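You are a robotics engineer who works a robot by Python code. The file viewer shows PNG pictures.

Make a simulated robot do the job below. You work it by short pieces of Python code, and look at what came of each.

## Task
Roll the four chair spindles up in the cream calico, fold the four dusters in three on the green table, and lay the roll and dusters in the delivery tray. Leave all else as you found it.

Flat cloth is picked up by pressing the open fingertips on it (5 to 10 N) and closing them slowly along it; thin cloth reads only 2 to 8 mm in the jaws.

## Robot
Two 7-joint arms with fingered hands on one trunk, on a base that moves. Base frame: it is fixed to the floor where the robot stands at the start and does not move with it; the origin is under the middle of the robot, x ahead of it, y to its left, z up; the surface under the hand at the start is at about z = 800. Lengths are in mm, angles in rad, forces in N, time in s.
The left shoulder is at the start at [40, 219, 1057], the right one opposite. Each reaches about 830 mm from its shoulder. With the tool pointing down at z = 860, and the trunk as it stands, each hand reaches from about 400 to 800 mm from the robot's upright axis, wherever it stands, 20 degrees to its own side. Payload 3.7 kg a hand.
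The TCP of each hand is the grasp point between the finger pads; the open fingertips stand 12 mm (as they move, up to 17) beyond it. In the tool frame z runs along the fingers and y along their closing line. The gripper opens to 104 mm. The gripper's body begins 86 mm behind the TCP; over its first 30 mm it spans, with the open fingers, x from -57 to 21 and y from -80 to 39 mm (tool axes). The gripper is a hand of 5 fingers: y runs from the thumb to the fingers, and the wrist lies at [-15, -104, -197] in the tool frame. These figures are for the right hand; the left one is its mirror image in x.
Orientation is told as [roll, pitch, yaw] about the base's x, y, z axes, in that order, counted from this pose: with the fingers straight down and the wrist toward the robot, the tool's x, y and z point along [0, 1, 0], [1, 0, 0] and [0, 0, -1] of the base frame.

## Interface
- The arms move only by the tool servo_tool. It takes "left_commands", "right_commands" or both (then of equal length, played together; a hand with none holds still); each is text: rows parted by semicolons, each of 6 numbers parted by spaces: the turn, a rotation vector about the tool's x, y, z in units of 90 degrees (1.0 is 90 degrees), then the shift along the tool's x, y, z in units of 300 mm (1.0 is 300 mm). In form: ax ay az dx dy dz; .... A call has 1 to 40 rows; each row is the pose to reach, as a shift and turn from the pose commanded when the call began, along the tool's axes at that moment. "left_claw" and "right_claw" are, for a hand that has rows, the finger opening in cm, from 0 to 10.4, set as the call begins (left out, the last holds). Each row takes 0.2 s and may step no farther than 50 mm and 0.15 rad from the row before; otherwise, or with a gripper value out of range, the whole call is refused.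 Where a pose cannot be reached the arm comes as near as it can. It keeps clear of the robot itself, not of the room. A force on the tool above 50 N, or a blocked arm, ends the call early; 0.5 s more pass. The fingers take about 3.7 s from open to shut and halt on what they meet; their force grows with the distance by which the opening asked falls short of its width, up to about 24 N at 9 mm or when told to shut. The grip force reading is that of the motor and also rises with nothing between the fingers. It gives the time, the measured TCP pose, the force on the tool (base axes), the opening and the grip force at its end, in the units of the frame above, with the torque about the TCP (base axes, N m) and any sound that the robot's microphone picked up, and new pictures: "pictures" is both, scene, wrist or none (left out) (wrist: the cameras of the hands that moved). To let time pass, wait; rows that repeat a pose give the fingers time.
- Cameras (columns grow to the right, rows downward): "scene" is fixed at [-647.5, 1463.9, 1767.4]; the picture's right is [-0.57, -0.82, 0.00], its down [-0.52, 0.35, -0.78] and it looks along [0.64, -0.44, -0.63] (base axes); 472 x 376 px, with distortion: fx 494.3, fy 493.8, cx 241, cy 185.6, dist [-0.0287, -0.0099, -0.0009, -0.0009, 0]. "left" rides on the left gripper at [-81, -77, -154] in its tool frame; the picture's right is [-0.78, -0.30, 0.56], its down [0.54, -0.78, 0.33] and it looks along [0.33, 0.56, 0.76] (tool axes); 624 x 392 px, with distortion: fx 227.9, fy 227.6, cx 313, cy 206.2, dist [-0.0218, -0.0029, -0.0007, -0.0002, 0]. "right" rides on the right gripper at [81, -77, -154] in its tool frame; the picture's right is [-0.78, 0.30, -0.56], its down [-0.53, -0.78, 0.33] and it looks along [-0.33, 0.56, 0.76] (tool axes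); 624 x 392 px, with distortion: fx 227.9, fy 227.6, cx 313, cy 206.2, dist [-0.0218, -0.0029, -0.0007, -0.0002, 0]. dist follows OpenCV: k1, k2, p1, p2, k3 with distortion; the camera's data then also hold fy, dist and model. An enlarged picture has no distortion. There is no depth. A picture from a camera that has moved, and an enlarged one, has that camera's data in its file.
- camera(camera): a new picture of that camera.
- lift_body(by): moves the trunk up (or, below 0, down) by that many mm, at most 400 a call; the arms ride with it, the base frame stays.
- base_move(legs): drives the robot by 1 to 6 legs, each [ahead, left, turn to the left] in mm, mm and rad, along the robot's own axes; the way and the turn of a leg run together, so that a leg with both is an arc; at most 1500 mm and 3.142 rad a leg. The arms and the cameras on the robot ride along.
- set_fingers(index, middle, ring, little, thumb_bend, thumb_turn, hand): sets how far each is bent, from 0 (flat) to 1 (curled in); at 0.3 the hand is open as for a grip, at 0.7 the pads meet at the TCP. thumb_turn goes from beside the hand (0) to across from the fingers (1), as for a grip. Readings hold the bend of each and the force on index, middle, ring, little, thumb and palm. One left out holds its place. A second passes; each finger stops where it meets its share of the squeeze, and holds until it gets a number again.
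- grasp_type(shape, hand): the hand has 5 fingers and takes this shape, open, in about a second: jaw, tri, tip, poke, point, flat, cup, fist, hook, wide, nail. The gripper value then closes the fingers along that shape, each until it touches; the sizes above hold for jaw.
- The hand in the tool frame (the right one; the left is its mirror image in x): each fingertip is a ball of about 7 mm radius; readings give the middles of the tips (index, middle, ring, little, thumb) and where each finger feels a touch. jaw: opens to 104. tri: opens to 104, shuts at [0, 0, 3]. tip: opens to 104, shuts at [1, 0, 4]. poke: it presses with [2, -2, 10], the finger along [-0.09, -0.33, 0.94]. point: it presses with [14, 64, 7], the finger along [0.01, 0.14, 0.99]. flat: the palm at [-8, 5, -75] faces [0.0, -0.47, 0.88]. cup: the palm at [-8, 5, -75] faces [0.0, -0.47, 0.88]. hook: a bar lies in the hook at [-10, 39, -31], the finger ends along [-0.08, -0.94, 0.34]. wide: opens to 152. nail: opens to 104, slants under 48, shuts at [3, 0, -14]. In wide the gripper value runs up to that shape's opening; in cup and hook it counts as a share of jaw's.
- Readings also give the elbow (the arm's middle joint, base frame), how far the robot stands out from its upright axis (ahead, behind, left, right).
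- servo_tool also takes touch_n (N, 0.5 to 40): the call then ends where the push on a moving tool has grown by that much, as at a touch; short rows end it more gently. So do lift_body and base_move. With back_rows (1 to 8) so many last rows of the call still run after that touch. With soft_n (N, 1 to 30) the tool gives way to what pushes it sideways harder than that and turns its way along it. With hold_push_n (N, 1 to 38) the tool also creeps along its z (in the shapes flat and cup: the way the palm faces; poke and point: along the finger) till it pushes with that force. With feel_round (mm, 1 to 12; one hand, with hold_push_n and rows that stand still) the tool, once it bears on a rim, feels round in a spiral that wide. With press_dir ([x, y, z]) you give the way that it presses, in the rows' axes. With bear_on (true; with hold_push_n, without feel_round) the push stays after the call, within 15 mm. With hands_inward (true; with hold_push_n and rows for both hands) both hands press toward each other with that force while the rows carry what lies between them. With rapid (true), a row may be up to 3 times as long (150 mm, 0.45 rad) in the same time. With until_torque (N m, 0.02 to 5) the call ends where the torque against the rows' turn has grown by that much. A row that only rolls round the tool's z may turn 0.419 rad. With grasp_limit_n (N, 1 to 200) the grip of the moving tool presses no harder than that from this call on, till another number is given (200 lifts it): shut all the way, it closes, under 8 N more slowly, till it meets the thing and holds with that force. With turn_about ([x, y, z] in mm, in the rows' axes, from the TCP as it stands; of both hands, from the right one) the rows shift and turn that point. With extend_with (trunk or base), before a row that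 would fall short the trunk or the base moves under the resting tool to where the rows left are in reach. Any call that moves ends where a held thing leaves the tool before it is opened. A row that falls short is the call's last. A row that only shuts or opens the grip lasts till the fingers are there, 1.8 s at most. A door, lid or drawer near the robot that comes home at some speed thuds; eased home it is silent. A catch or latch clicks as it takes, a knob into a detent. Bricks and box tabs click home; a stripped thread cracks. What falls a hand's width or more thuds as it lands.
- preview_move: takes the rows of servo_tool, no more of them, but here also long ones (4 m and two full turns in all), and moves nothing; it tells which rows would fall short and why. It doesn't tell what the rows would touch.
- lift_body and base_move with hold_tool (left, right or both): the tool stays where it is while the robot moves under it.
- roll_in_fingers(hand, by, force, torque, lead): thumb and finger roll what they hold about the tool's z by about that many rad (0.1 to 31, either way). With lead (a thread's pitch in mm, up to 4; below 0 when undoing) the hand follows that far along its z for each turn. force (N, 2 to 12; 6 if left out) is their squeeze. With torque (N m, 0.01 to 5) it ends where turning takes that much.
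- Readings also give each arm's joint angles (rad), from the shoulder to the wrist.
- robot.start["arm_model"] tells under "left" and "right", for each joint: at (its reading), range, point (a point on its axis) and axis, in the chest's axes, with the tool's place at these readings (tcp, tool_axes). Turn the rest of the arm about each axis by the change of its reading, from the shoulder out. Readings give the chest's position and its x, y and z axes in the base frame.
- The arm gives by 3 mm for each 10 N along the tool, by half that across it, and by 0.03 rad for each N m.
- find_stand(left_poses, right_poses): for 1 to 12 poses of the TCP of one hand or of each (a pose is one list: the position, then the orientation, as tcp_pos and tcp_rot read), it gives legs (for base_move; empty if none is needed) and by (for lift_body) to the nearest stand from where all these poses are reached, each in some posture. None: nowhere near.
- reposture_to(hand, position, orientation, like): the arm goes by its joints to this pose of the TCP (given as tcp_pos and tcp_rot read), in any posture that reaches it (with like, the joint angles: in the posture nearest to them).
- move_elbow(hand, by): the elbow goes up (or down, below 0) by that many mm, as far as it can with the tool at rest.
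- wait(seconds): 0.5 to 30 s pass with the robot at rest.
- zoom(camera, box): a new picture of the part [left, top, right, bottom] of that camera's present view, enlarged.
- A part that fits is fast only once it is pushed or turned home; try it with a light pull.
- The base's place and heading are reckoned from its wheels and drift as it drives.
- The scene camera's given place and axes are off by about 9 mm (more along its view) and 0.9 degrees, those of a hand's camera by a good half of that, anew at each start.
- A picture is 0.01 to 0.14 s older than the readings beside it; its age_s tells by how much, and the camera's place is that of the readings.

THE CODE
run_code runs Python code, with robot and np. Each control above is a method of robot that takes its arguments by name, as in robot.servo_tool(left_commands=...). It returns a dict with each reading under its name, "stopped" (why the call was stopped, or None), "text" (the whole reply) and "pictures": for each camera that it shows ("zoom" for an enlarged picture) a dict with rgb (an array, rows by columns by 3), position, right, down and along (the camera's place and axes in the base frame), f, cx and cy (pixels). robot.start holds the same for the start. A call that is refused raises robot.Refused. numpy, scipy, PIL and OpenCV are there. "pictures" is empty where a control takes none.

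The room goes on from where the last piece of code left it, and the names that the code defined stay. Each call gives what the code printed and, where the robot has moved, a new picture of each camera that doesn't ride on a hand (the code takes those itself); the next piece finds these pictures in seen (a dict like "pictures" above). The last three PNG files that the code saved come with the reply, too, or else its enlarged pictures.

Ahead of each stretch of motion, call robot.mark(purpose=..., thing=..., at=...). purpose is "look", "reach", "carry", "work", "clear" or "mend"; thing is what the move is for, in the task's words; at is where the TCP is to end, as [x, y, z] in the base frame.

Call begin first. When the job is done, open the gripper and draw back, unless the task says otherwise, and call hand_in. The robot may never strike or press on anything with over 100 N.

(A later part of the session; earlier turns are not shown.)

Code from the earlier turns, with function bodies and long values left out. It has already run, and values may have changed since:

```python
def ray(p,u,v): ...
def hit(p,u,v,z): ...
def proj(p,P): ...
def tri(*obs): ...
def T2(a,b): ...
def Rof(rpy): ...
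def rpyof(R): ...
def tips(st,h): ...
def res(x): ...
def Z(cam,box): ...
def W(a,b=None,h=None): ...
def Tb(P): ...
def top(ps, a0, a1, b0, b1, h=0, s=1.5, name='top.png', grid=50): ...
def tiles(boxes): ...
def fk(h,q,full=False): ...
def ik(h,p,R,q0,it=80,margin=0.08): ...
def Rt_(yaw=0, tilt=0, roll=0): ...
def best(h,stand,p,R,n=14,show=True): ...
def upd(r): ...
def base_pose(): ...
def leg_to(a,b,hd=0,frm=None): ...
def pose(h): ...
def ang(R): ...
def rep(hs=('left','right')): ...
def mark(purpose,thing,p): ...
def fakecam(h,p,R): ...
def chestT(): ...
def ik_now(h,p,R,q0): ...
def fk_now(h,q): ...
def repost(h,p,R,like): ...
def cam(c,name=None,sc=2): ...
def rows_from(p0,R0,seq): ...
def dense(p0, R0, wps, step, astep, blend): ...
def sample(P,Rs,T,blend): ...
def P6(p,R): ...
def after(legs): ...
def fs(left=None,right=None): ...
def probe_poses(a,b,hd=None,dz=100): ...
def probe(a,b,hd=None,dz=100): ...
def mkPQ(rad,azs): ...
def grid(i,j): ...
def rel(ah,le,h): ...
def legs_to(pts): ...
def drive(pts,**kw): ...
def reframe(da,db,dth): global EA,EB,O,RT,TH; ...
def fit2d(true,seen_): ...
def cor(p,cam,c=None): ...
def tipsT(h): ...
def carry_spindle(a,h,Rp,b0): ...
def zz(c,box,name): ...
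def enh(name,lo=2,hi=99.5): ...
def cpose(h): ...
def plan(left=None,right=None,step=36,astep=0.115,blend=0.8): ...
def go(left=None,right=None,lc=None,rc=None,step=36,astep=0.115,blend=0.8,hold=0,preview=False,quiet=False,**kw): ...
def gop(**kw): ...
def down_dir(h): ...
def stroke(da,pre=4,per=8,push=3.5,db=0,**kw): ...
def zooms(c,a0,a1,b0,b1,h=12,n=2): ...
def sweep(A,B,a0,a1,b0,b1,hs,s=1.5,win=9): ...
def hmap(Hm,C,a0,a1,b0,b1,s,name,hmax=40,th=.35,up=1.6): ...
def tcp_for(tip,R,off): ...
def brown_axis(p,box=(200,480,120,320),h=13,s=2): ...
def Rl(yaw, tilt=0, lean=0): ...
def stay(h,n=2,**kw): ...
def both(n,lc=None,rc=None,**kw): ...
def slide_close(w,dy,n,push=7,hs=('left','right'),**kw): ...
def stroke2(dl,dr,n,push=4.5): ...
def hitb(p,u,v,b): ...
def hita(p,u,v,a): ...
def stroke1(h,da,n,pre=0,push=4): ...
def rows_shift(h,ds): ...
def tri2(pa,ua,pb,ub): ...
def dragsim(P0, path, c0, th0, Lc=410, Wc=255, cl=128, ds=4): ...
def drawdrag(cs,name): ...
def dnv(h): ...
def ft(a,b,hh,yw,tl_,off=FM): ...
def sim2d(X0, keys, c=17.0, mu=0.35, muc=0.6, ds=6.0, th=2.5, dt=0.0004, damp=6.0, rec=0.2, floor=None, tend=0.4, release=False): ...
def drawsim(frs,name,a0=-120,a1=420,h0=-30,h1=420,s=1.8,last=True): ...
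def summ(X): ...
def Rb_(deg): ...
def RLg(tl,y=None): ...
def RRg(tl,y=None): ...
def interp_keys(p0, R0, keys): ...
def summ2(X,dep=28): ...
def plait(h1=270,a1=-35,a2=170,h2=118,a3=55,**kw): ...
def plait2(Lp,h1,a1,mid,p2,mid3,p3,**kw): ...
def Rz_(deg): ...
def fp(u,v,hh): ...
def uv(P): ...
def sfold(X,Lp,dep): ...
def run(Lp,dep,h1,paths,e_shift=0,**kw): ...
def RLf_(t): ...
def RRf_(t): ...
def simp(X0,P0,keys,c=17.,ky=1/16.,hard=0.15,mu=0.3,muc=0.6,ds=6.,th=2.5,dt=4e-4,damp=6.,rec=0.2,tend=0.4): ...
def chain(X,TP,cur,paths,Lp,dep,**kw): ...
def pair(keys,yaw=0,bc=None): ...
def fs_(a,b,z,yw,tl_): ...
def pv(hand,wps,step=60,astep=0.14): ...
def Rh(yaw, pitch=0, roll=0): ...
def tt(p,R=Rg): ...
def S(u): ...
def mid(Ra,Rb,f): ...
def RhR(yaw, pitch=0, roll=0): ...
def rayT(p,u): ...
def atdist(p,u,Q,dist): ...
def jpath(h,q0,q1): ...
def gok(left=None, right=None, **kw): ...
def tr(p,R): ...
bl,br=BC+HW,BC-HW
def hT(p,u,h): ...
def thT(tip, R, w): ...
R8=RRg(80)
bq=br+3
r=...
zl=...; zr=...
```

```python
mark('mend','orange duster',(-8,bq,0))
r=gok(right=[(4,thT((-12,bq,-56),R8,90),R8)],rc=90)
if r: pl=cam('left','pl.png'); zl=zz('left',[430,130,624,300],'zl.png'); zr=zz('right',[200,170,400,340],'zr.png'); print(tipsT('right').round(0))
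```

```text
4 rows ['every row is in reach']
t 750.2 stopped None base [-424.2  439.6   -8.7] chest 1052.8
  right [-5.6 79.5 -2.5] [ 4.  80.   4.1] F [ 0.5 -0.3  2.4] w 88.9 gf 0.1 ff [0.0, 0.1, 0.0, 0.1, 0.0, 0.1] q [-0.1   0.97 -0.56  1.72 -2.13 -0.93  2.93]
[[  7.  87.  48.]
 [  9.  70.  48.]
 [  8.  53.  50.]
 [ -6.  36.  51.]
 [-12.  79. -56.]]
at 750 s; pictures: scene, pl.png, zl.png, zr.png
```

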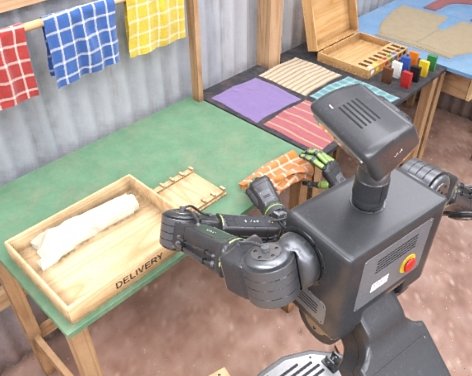

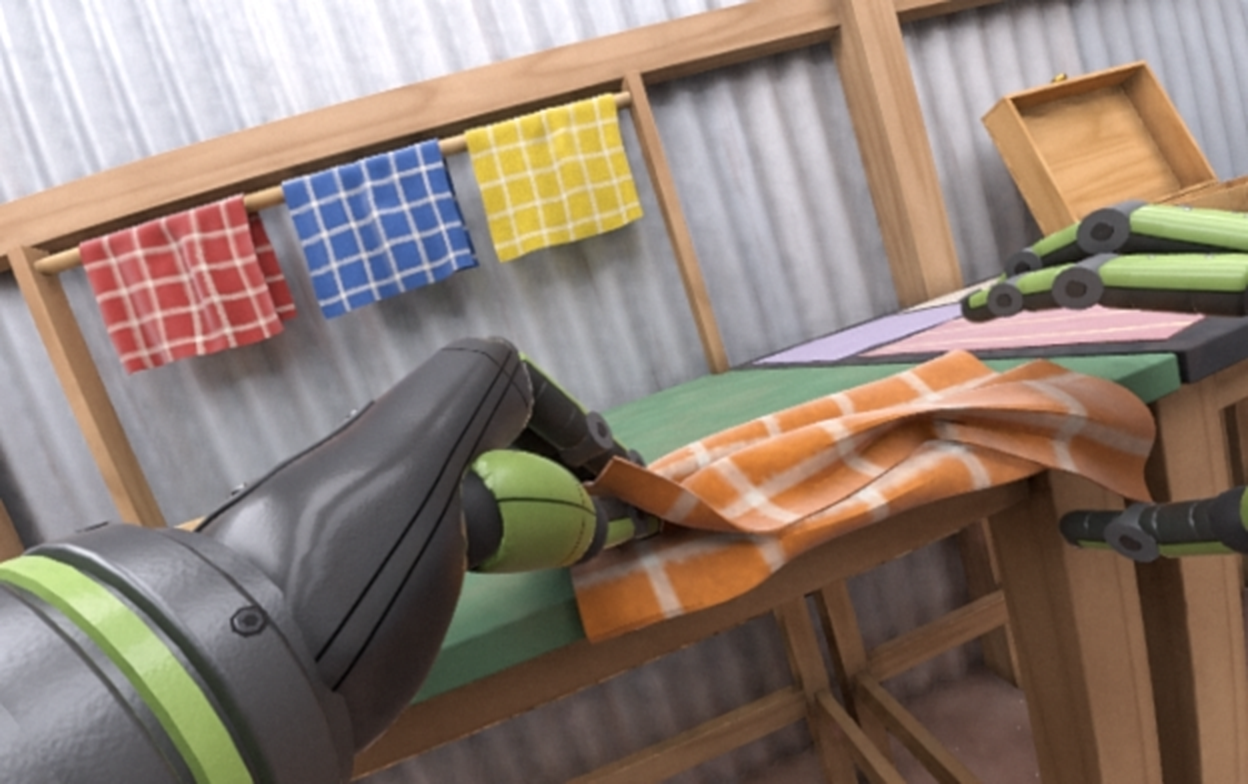

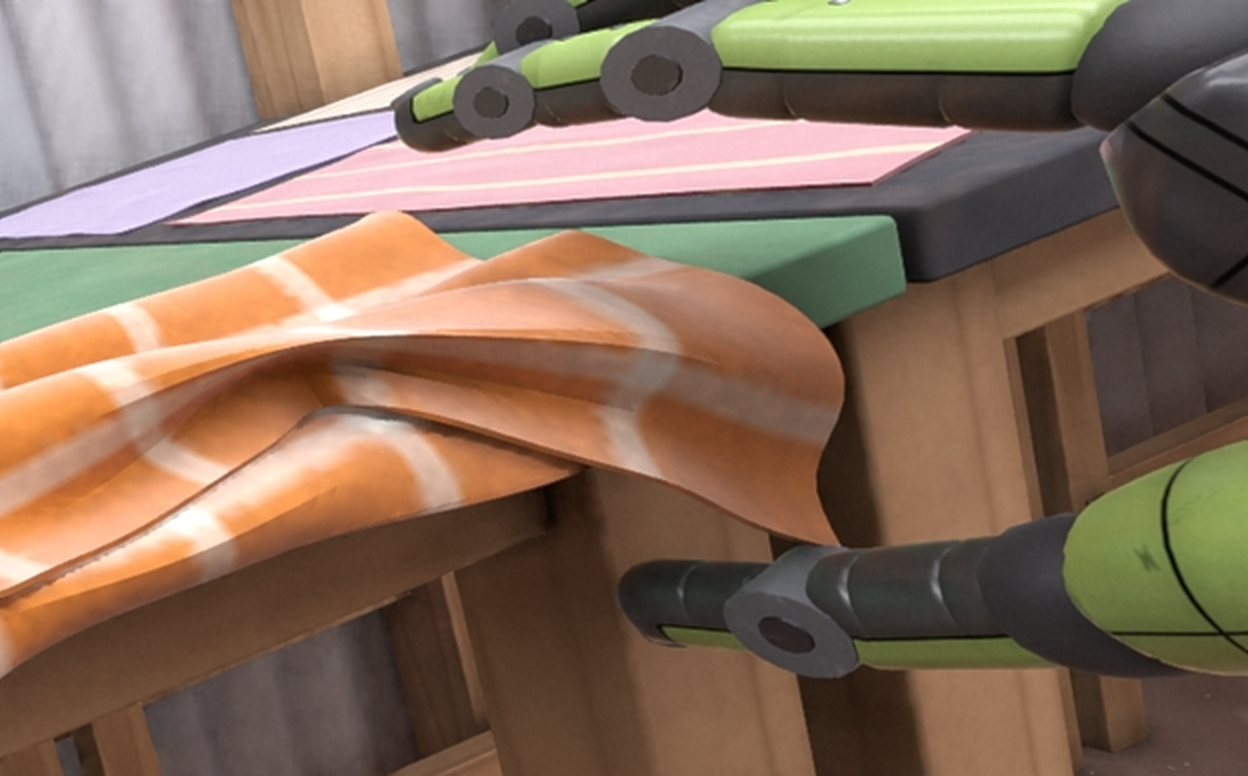

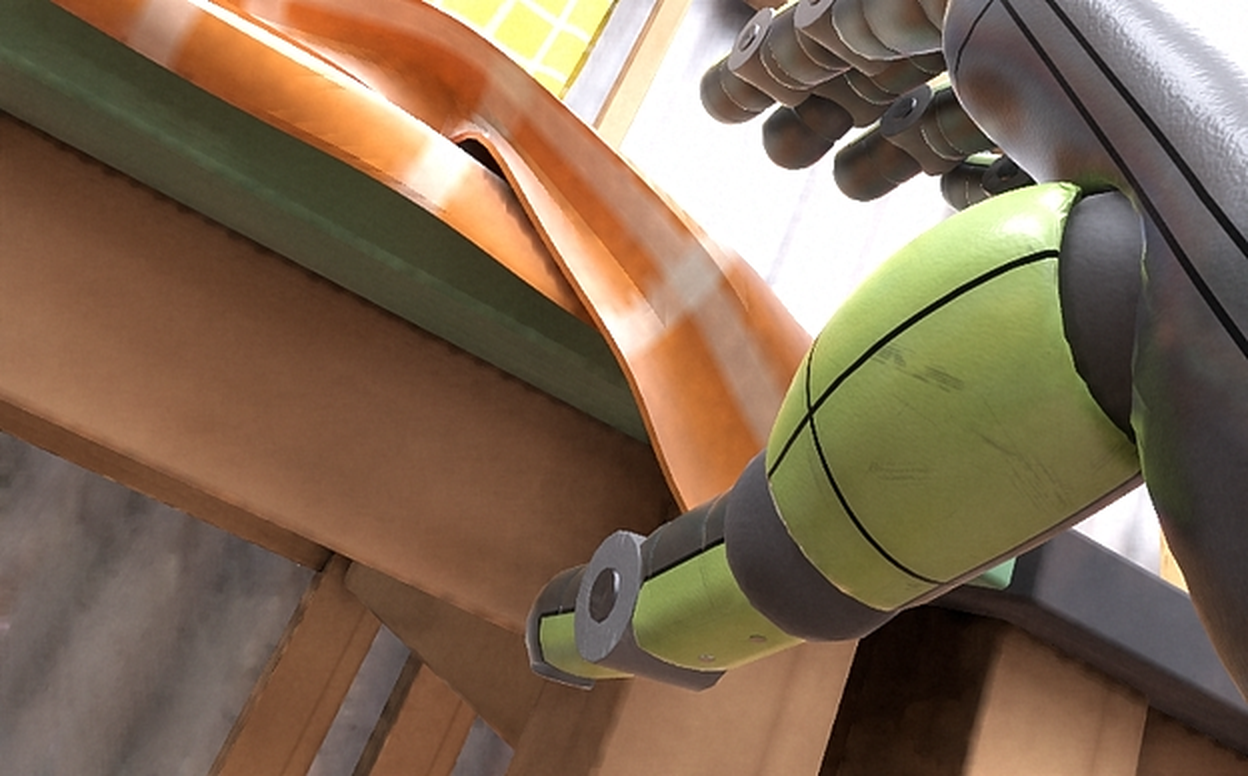

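```python
Q={'hem s1':((650,478),(622,350)),'kink s1':((615,412),(660,325)),'c1 s1':((650,372),(690,280)),'hem s2':((365,408),(475,137)),'fold s2':((445,506),(422,198)),'cross':((582,466),(592,322)),'fold s3':((212,578),(160,55))}
for k,(a,b) in Q.items(): print(k,tri2(zl,a,zr,b))
for u in [(672,345),(560,283),(835,545),(820,470),(835,425),(845,375),(680,268)]: print(u,[hitb(zl,u[0]/2,u[1]/2,b).round(0) for b in (45,60,85)])
print('edge',[hita(zr,u[0]/2,u[1]/2,-2).round(0) for u in [(300,210),(300,262),(600,410)]])
```

```text
hem s1 (array([-27.,  97., -19.]), 4.5)
kink s1 (array([-19.,  91., -10.]), 4.6)
c1 s1 (array([-25.,  91.,  -3.]), 3.2)
hem s2 (array([-11., 131.,   5.]), 5.2)
fold s2 (array([-24., 133., -11.]), 3.1)
cross (array([-21., 102., -16.]), 5.1)
fold s3 (array([-19., 175.,  -9.]), 2.1)
(672, 345) [array([  8.,  45., -18.]), array([ -4.,  60., -12.]), array([-23.,  85.,  -1.])]
(560, 283) [array([28., 45., -5.]), array([15., 60.,  1.]), array([-7., 85., 10.])]
(835, 545) [array([-12.,  45., -59.]), array([-22.,  60., -50.]), array([-40.,  85., -34.])]
(820, 470) [array([-12.,  45., -43.]), array([-22.,  60., -35.]), array([-40.,  85., -21.])]
(835, 425) [array([-16.,  45., -33.]), array([-26.,  60., -25.]), array([-43.,  85., -13.])]
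(845, 375) [array([-19.,  45., -22.]), array([-29.,  60., -16.]), array([-45.,  85.,  -5.])]
(680, 268) [array([ 4., 45., -1.]), array([-8., 60.,  4.]), array([-27.,  85.,  13.])]
edge [array([ -2., 148., -15.]), array([ -2., 143., -23.]), array([ -2.,  88., -22.])]
at 750 s; pictures: none, as the robot has not moved
```

```python
def fT(tip,R,w,h='right'):  # TCP for an index-tip centre at opening w
    return np.array(tip,float)-R@np.array([6 if h=='right' else -6,7+w/2,3.5])
R9=RRg(85); bi=101
r=gok(right=[(3,fT((-45,bi,35),R9,66),R9),(2,fT((-48,bi,-2),R9,52),R9),(1,fT((-40,bi,-3),R9,46),R9),(1,fT((-31,bi,-2),R9,46),R9),(1,fT((-21,bi,7),R9,46),R9),(2,fT((-9,bi,14),R9,46),R9)],rc=46)
if r: pl=cam('left','pl.png'); zl=zz('left',[430,130,624,300],'zl.png'); zr=zz('right',[220,170,400,330],'zr.png'); print(tipsT('right').round(0))
```

```text
10 rows ['every row is in reach']
t 752.5 stopped None base [-424.2  439.6   -8.7] chest 1052.5
  right [-14.4  93.7 -14.6] [11.8 85.1 -3.4] F [0.4 0.3 2.2] w 45.8 gf 0.1 ff [0.0, 0.0, 0.1, 0.0, 0.0, 0.0] q [-0.08  0.89 -0.6   1.64 -2.24 -1.05  2.96]
[[-10. 101.  15.]
 [ -6.  84.  15.]
 [ -8.  67.  16.]
 [-18.  49.  18.]
 [-14.  94. -46.]]
at 753 s; pictures: scene, pl.png, zl.png, zr.png
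```

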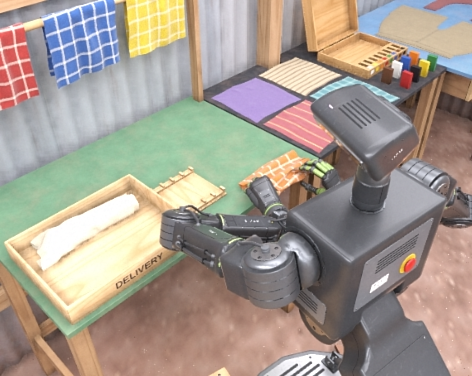

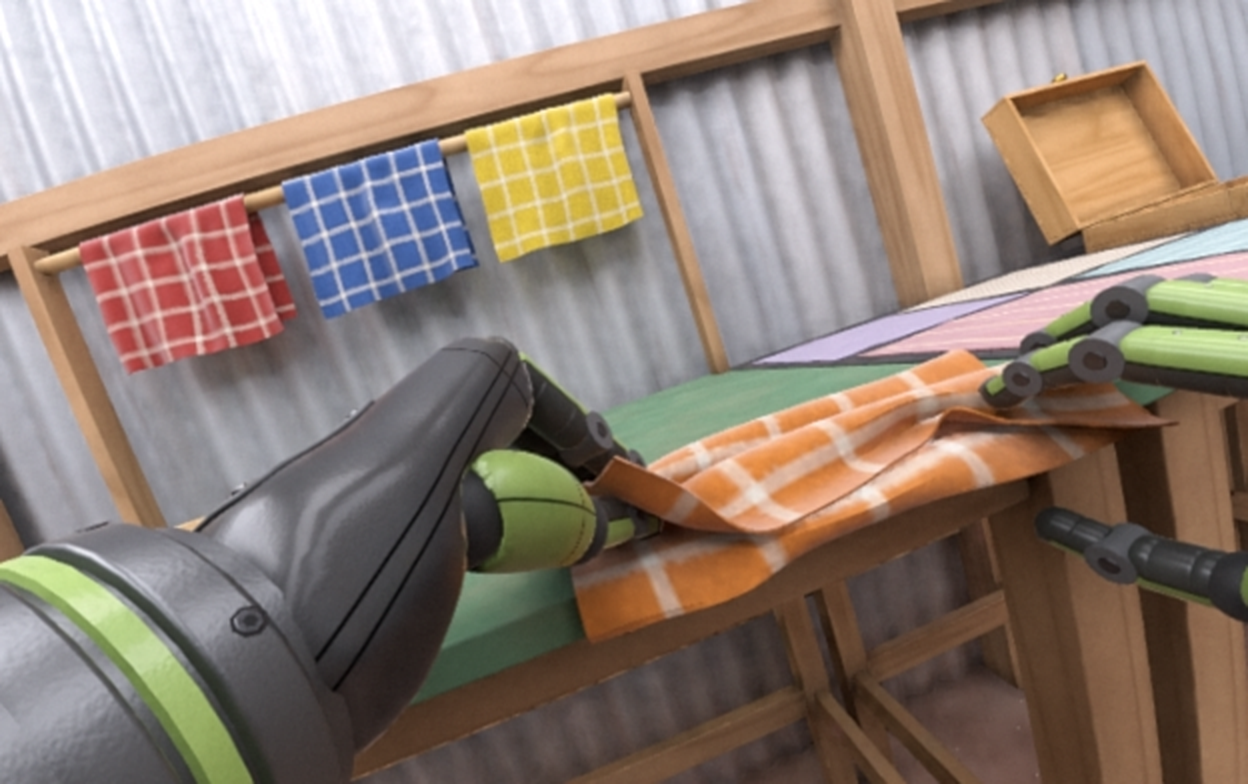

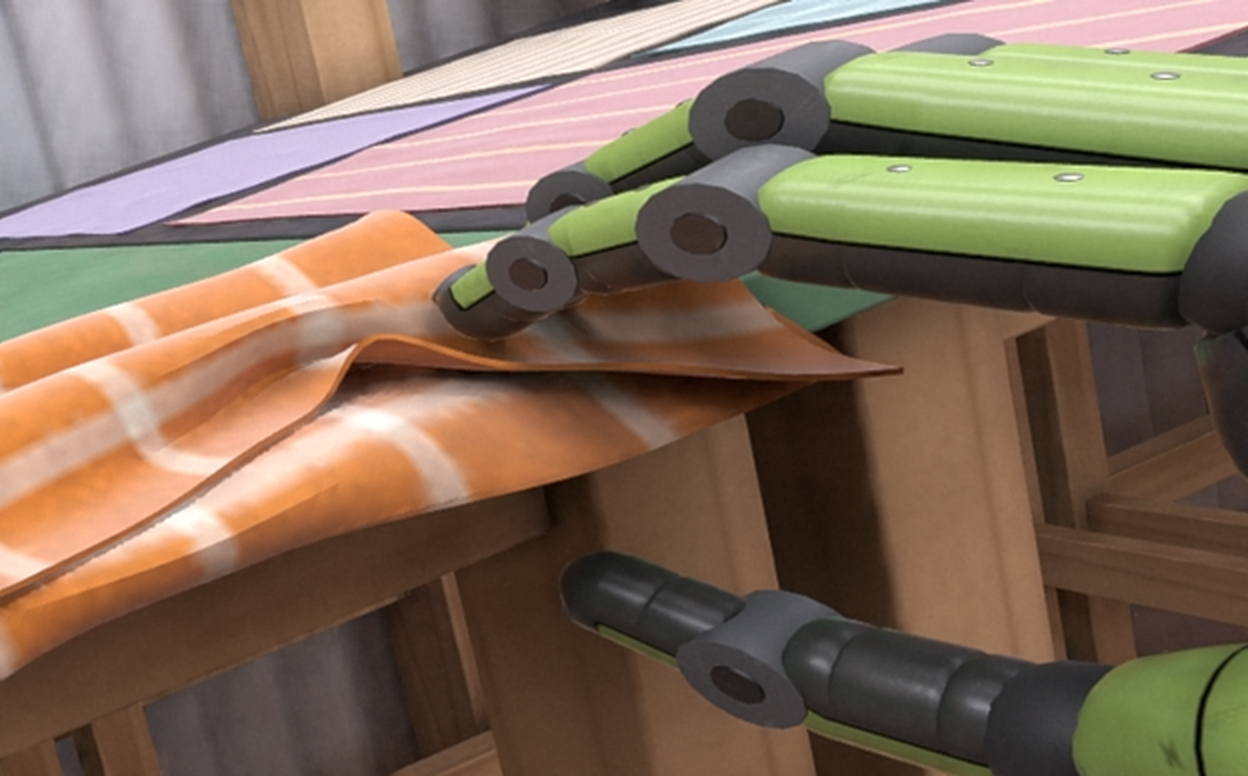

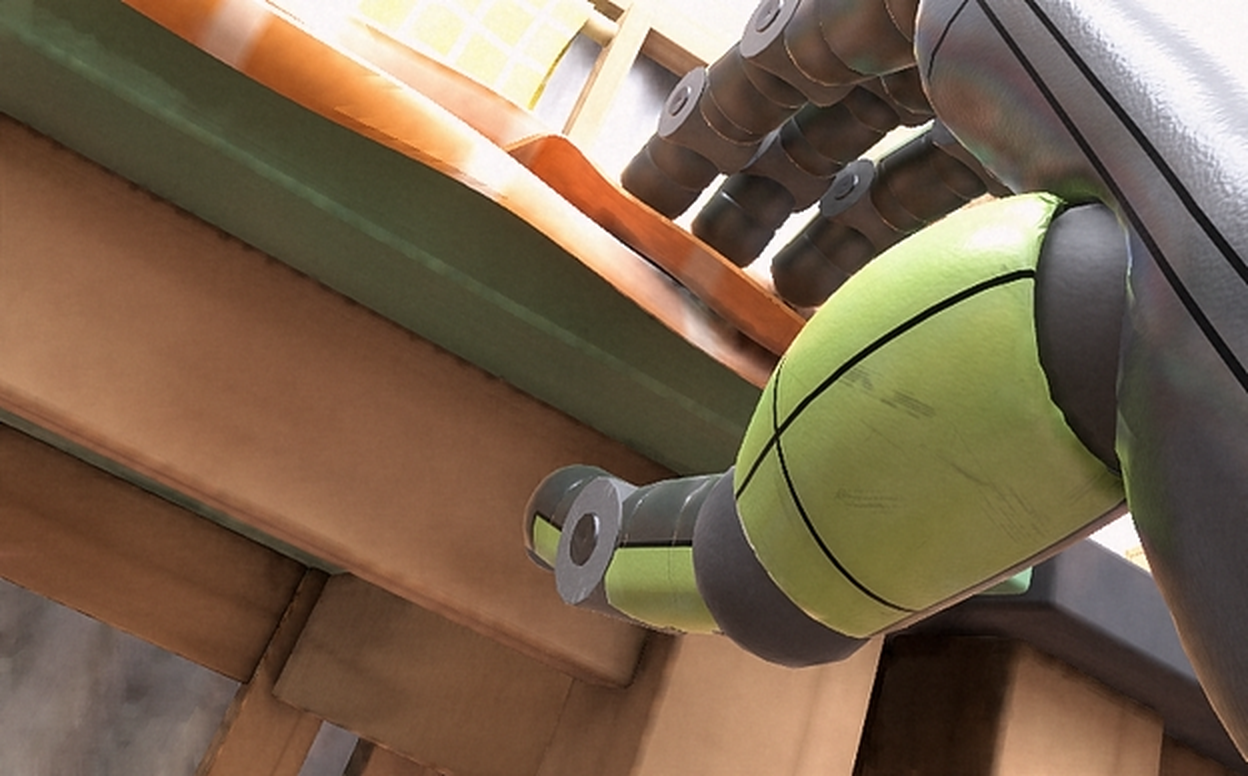

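```python
mark('reach','orange duster',(-13,94,10))
r=gok(right=[(7,fT((-10,bi,15),R9,4),R9),(3,fT((-10,bi,18),R9,0),R9)],rc=0,grasp_limit_n=14)
if r: pl=cam('left','pl.png'); zl=zz('left',[430,130,624,300],'zl.png'); zr=zz('right',[220,170,400,330],'zr.png'); print(tipsT('right').round(0))
```

```text
10 rows ['every row is in reach']
t 755.0 stopped None base [-424.3  439.6   -8.7] chest 1052.5
  right [-13.7  94.    8.1] [10.3 84.5 -1.7] F [-1.7  0.7 -8.9] w 0.0 gf 13.6 ff [0.1, 0.0, 0.0, 0.0, 16.6, 0.1] q [-0.11  0.94 -0.56  1.73 -2.18 -1.    2.92]
[[-13. 100.   4.]
 [-10.  84.   7.]
 [ -8.  66.   9.]
 [-19.  49.  11.]
 [-11.  94. -14.]]
at 755 s; pictures: scene, pl.png, zl.png, zr.png
```

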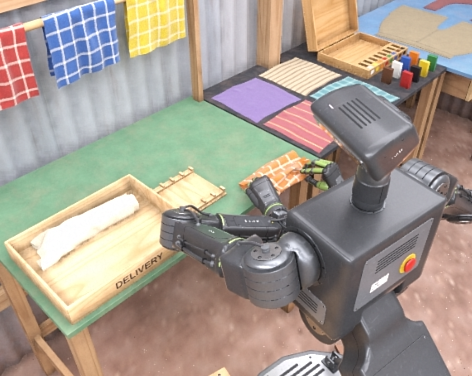

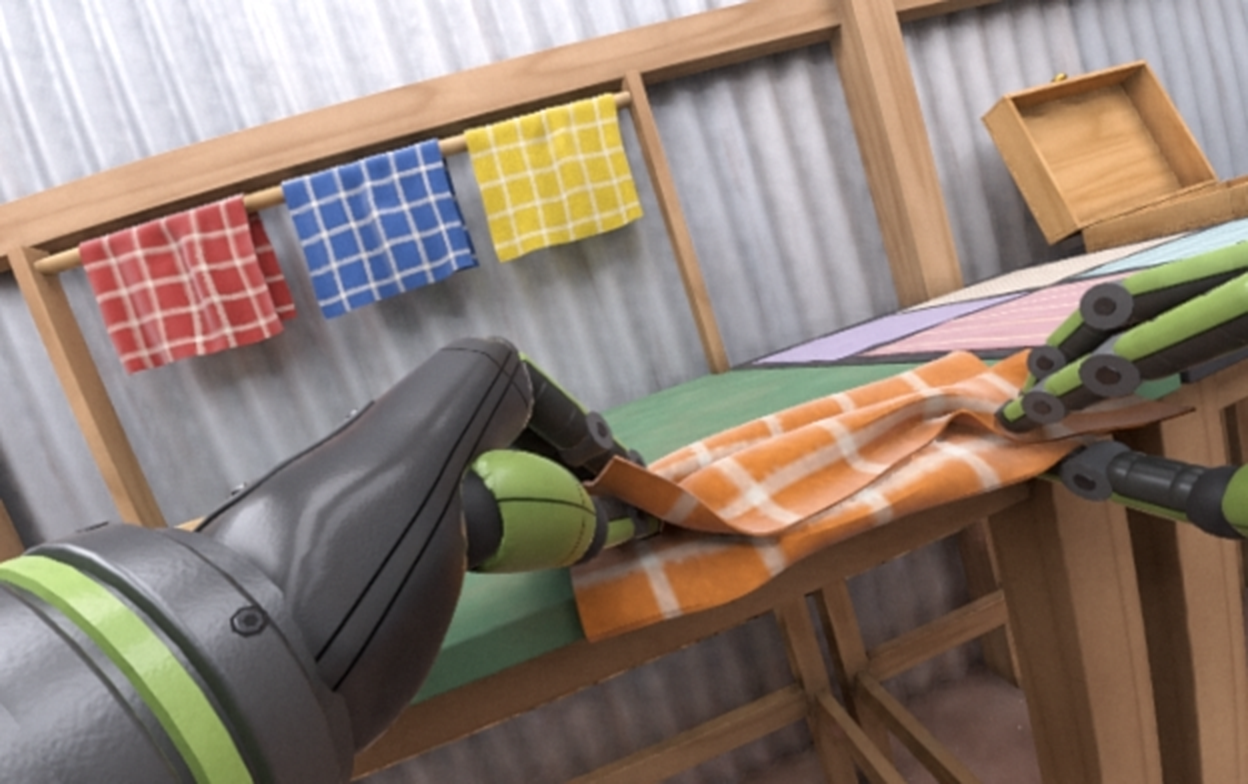

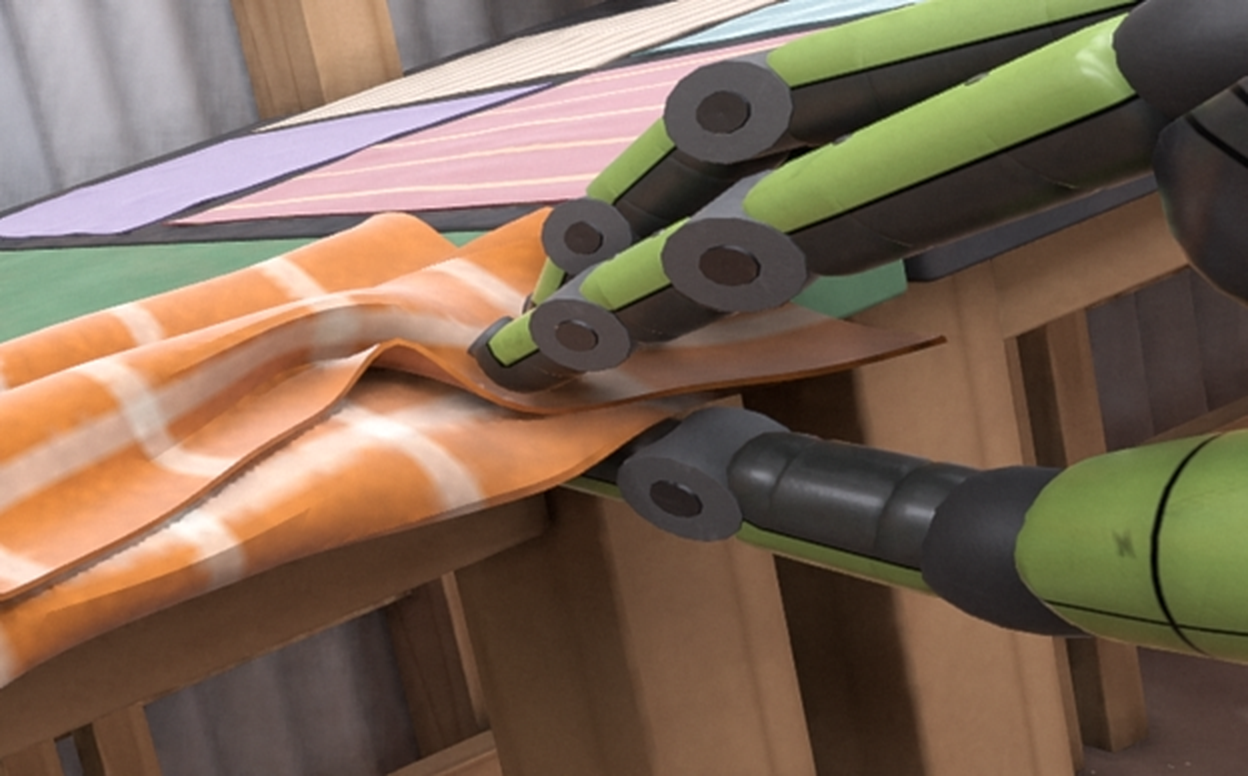

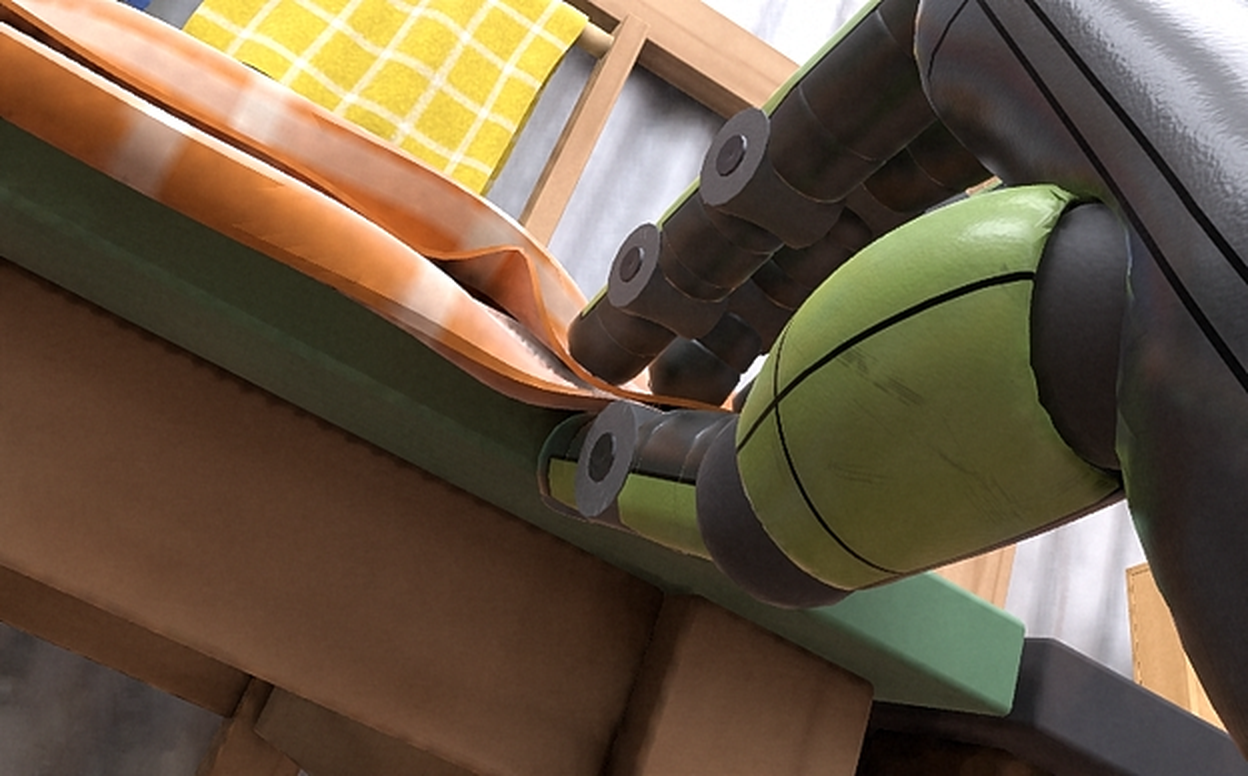

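```python
p,R=cpose('right')
r=gok(right=[(1,p+[-3.5,0,-3],R),(3,p+[-3.5,0,-3],R)])
if r: pl=cam('left','pl.png'); zl=zz('left',[470,160,624,270],'zl.png'); zr=zz('right',[250,200,380,300],'zr.png'); print(tipsT('right').round(0))
```

```text
4 rows ['every row is in reach']
t 755.9 stopped None base [-424.3  439.6   -8.7] chest 1052.7
  right [-15.2  93.4   7.9] [10.9 85.1 -2.3] F [ 3.6  1.2 -7.6] w 0.0 gf 14.1 ff [0.0, 0.0, 0.1, 0.0, 15.7, 0.0] q [-0.11  0.94 -0.56  1.73 -2.19 -1.01  2.92]
[[-14.  98.   3.]
 [-10.  83.   6.]
 [-10.  66.   9.]
 [-20.  48.  11.]
 [-12.  94. -14.]]
at 756 s; pictures: scene, pl.png, zl.png, zr.png
```

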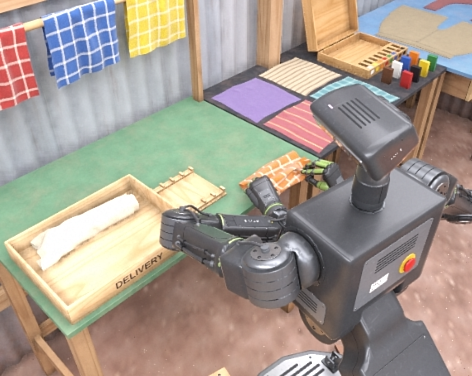

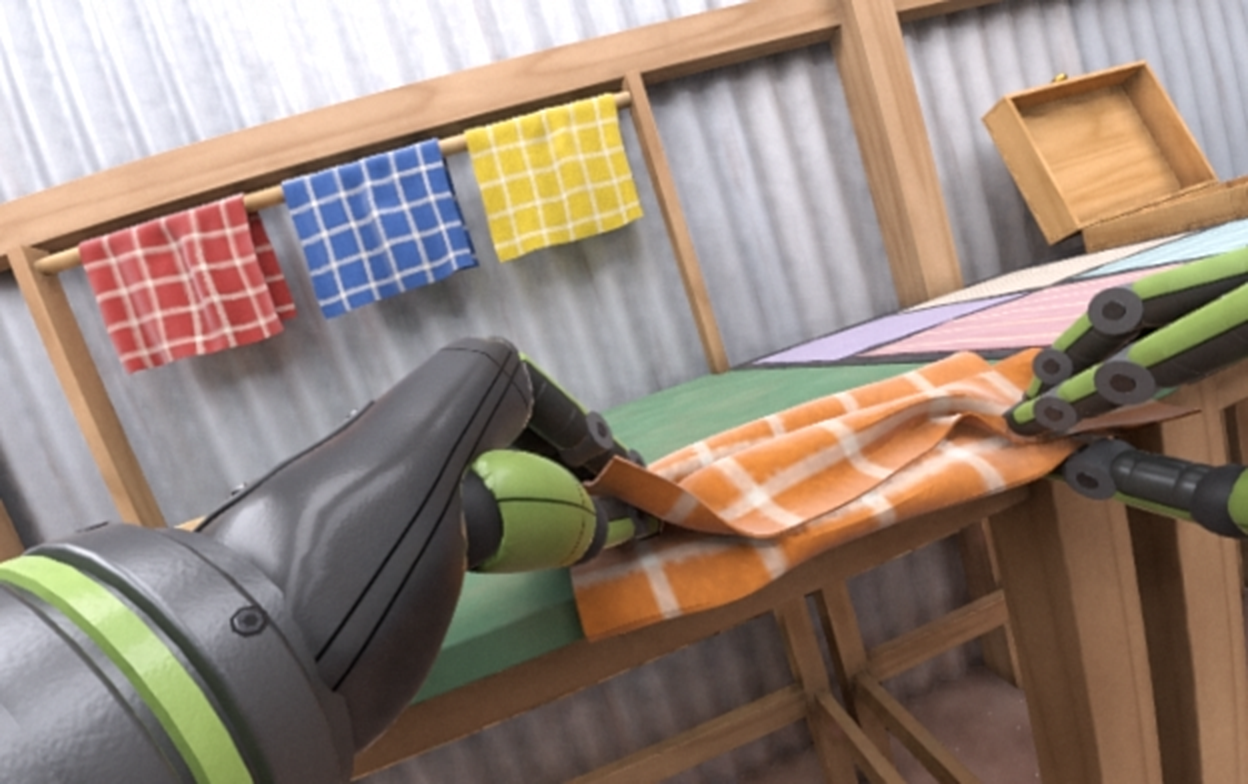

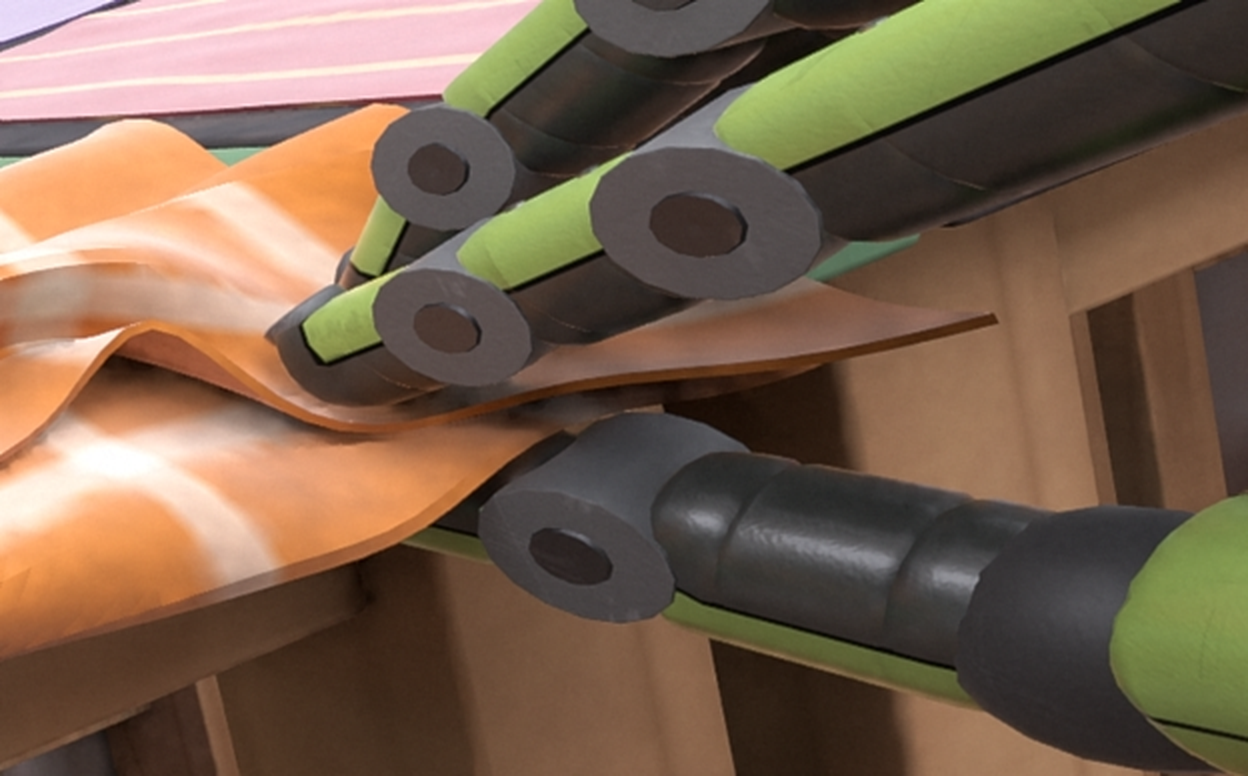

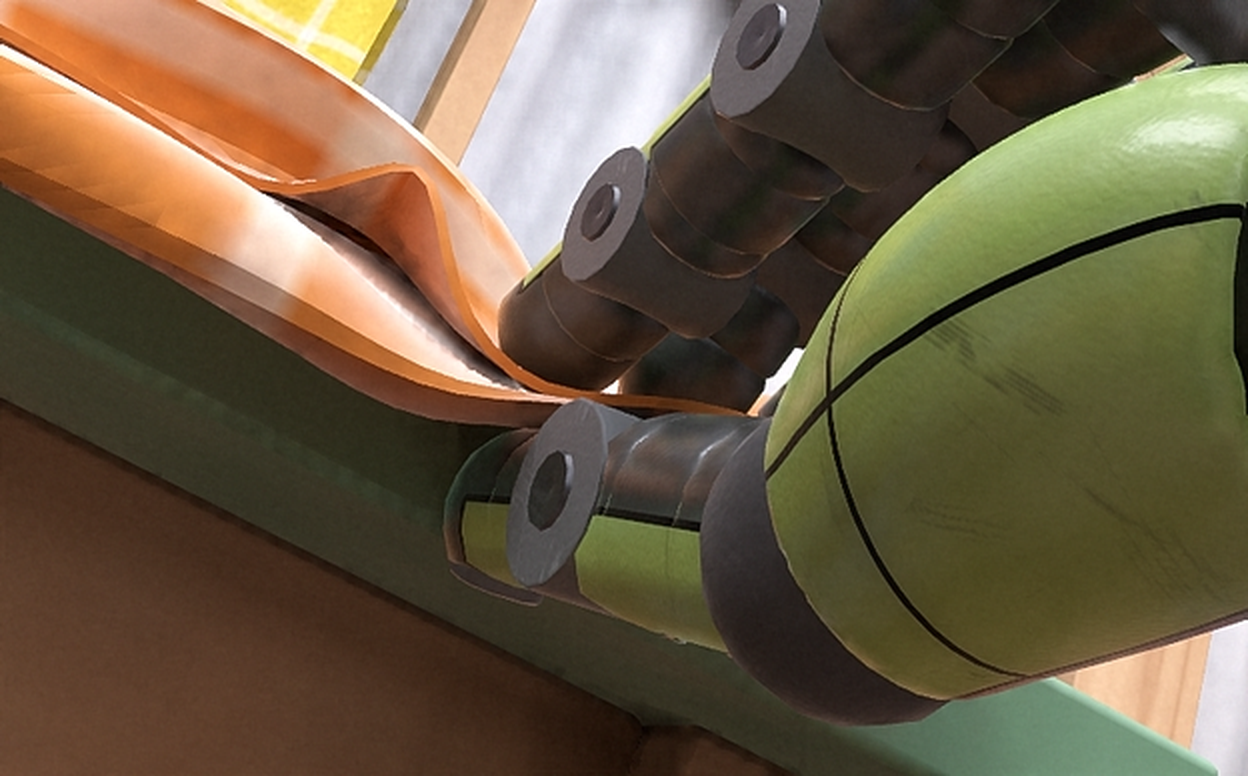

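```python
p,R=cpose('right')
r=gok(right=[(2,p+[-5,0,-3],R),(2,p+[-5,0,-3],R)])
if r: pl=cam('left','pl.png'); zl=zz('left',[470,160,624,270],'zl.png'); zr=zz('right',[250,200,380,300],'zr.png'); print(tipsT('right').round(0))
```

```text
4 rows ['every row is in reach']
t 756.9 stopped None base [-424.1  439.6   -8.7] chest 1052.8
  right [-21.8  93.8   7.3] [12.6 85.3 -4.1] F [0.1 0.5 5. ] w 0.0 gf 14.1 ff [0.0, 0.1, 0.0, 0.1, 0.0, 0.1] q [-0.13  0.94 -0.56  1.73 -2.19 -1.03  2.92]
[[-20.  97.   6.]
 [-17.  84.   6.]
 [-17.  66.   7.]
 [-27.  49.  11.]
 [-19.  93.  -8.]]
at 757 s; pictures: scene, pl.png, zl.png, zr.png
```

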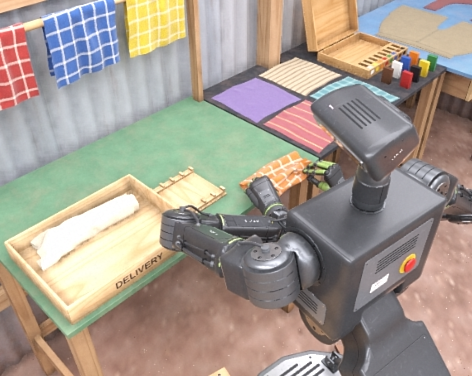

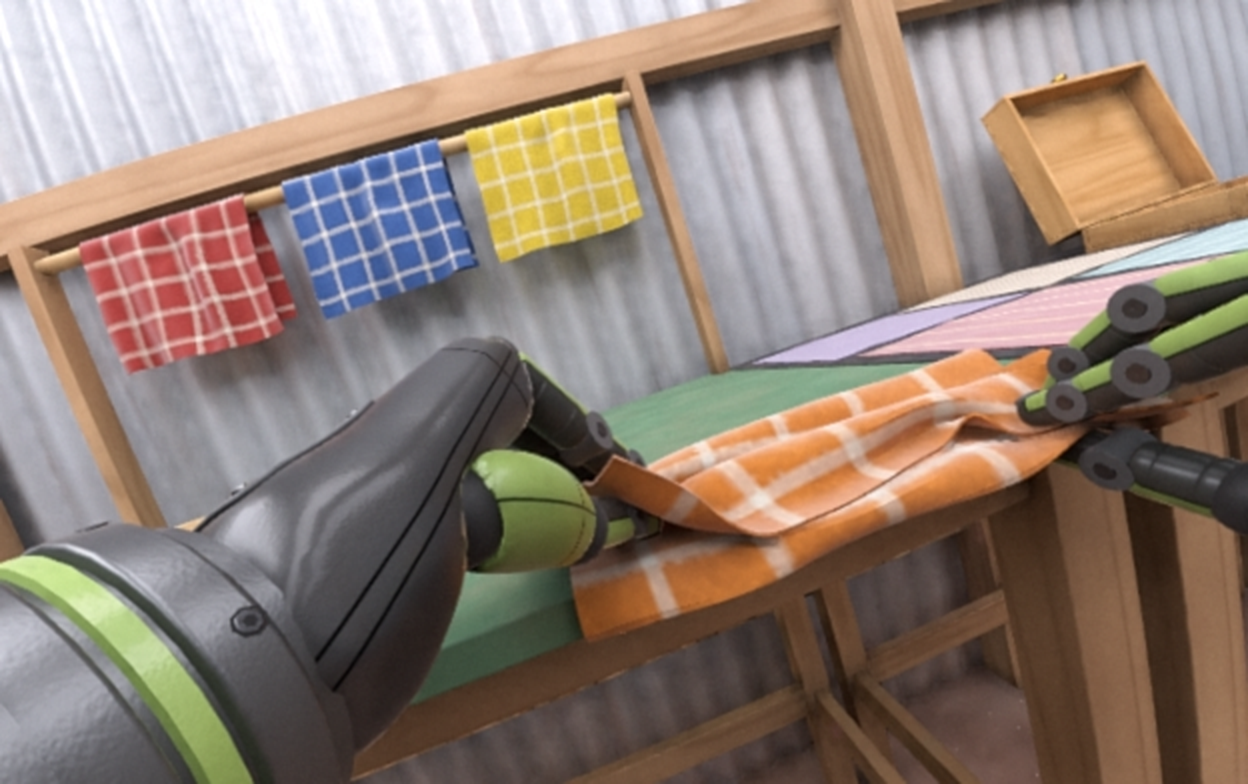

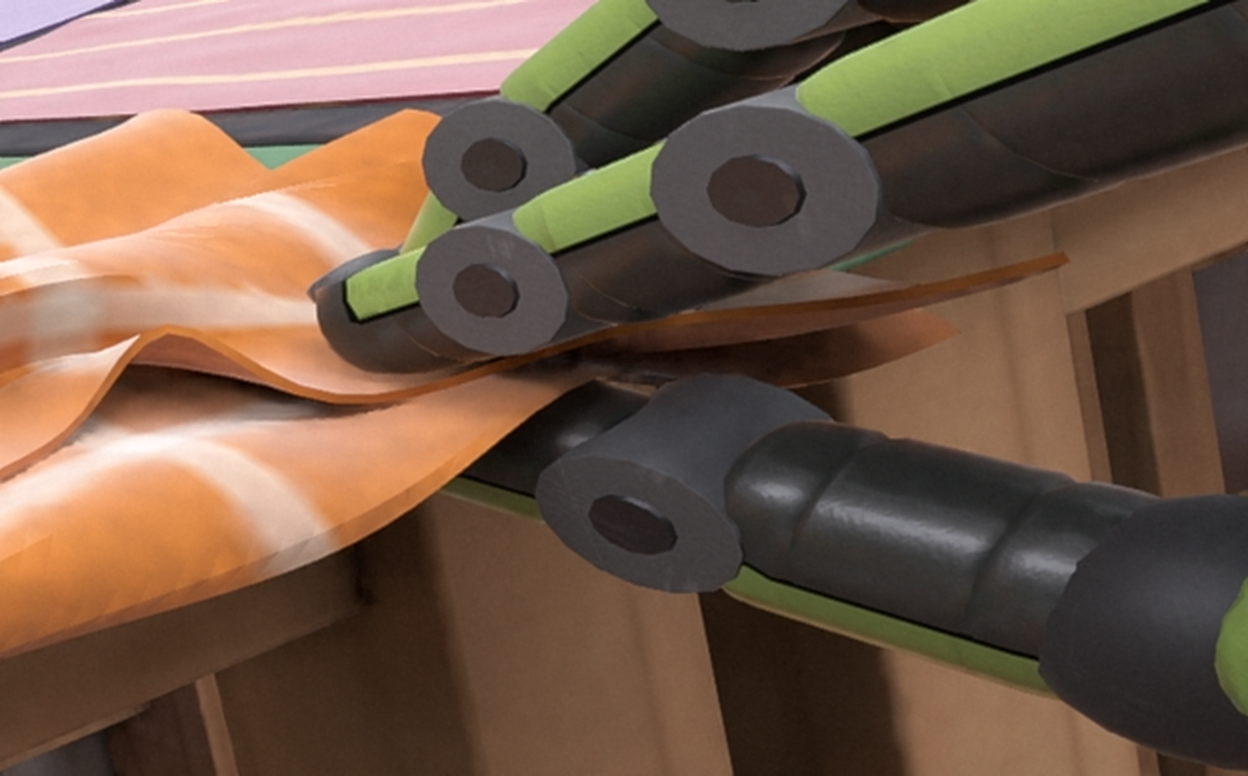

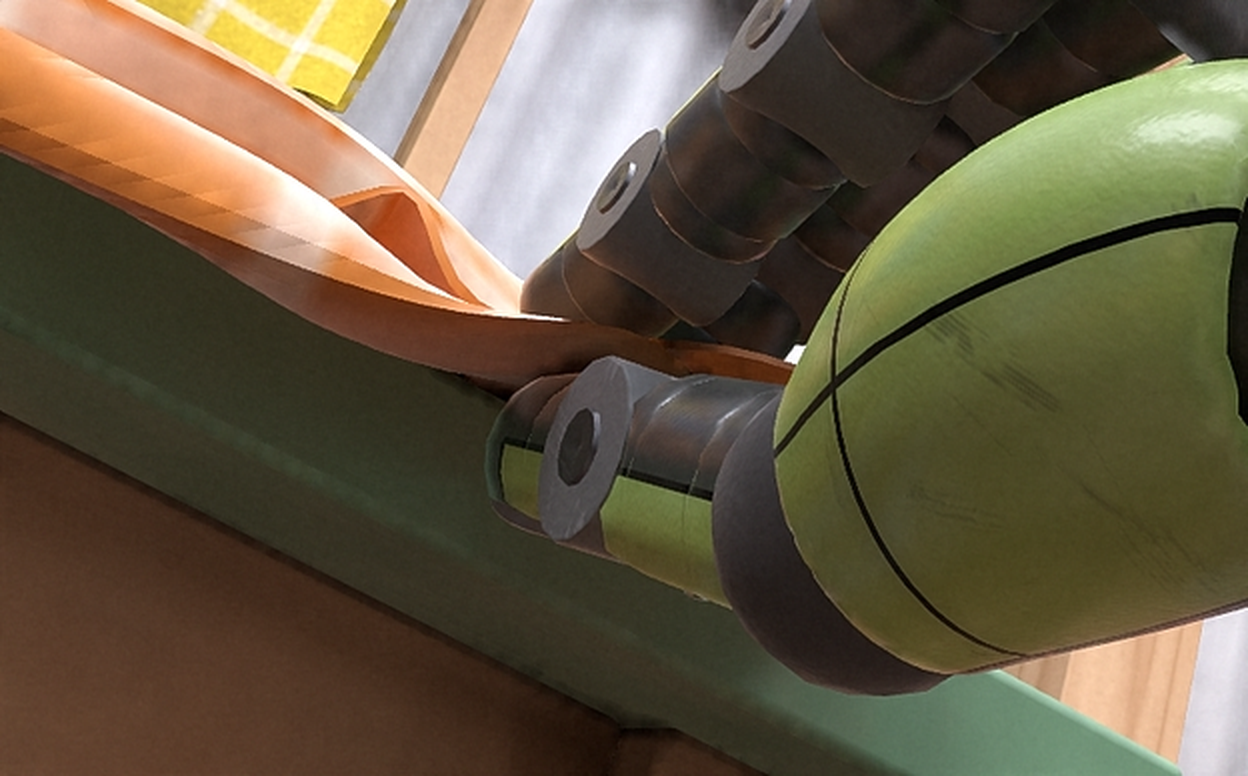

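```python
for Y in (-30,-15):
    print(Y,pv('left',[(thT((14,255,22),RLg(48),24),RLg(48)),(thT((-72,270,22),RLg(58),26),RLg(58)),(thT((-70,265,-30),RLg(80,Y),50),RLg(80,Y)),(thT((-16,255,-40),RLg(85,Y),50),RLg(85,Y)),((-18,255,8),RLg(85,Y)),((30,255,175),RLg(50,Y)),((120,520,200),RLg(30,Y)),((178,771,135),RLg(20,Y)),((72,771,40),RLg(3,Y))],step=70,astep=.2))
for a0 in (165,178,190):
  for tl in (20,35):
    print(a0,tl,pv('right',[((30,94,175),RRg(50)),((120,360,200),RRg(30)),((a0,610,135),RRg(tl)),((72,610,40),RRg(3))],step=60,astep=.2))
```

```text
-30 23 rows every row is in reach
-15 24 rows every row is in reach
165 20 17 rows right hand would fall short: row 17 (row 17: the arm would meet the other arm; short by 26.0 mm and 0.052 rad; the last pose is in reach with the trun
165 35 17 rows right hand would fall short: row 17 (row 17: the arm would meet the other arm; short by 43.0 mm and 0.175 rad; the last pose is in reach with the trun
178 20 17 rows right hand would fall short: row 17 (row 17: the arm would meet the other arm; short by 25.0 mm and 0.052 rad; the last pose is in reach with the trun
178 35 17 rows right hand would fall short: row 17 (row 17: the arm would meet the other arm; short by 40.0 mm and 0.157 rad; the last pose is in reach with the trun
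190 20 17 rows right hand would fall short: row 17 (row 17: the arm would meet the other arm; short by 24.0 mm and 0.052 rad; the last pose is in reach with the trun
190 35 17 rows right hand would fall short: row 17 (row 17: the arm would meet the other arm; short by 37.0 mm and 0.122 rad; the last pose is in reach with the trun
at 757 s; pictures: scene
```

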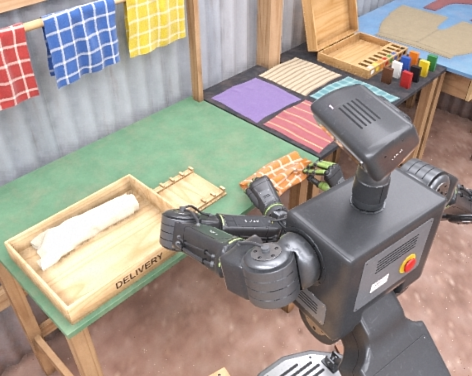

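```python
mark('reach','orange duster',(-65,268,40))
r=gok(left=[(2,thT((14,255,22),RLg(48),24),RLg(48)),(1,thT((13,255,22),RLg(48),24),RLg(48)),(5,thT((-72,262,22),RLg(60,-24),28),RLg(60,-24))],lc=28)
pl=cam('left','pl.png'); pr=cam('right','pr.png'); zs=zz('scene',[220,130,330,220],'zs.png'); print(tipsT('left').round(0))
```

```text
8 rows ['every row is in reach']
t 758.9 stopped None base [-424.2  439.6   -8.7] chest 1051.1
  left [-64.1 263.5  43.6] [ -4.3  60.4 -20. ] F [ 0.6 -0.6  2.6] w 26.8 gf 0.1 ff [0.0, 0.1, 0.0, 0.0, 0.0, 0.0] q [ 0.98  0.03 -1.92  1.97 -0.82 -1.87  1.75]
[[-54. 255.  61.]
 [-47. 270.  58.]
 [-43. 287.  58.]
 [-47. 306.  63.]
 [-73. 263.  22.]]
at 759 s; pictures: scene, pl.png, pr.png, zs.png
```

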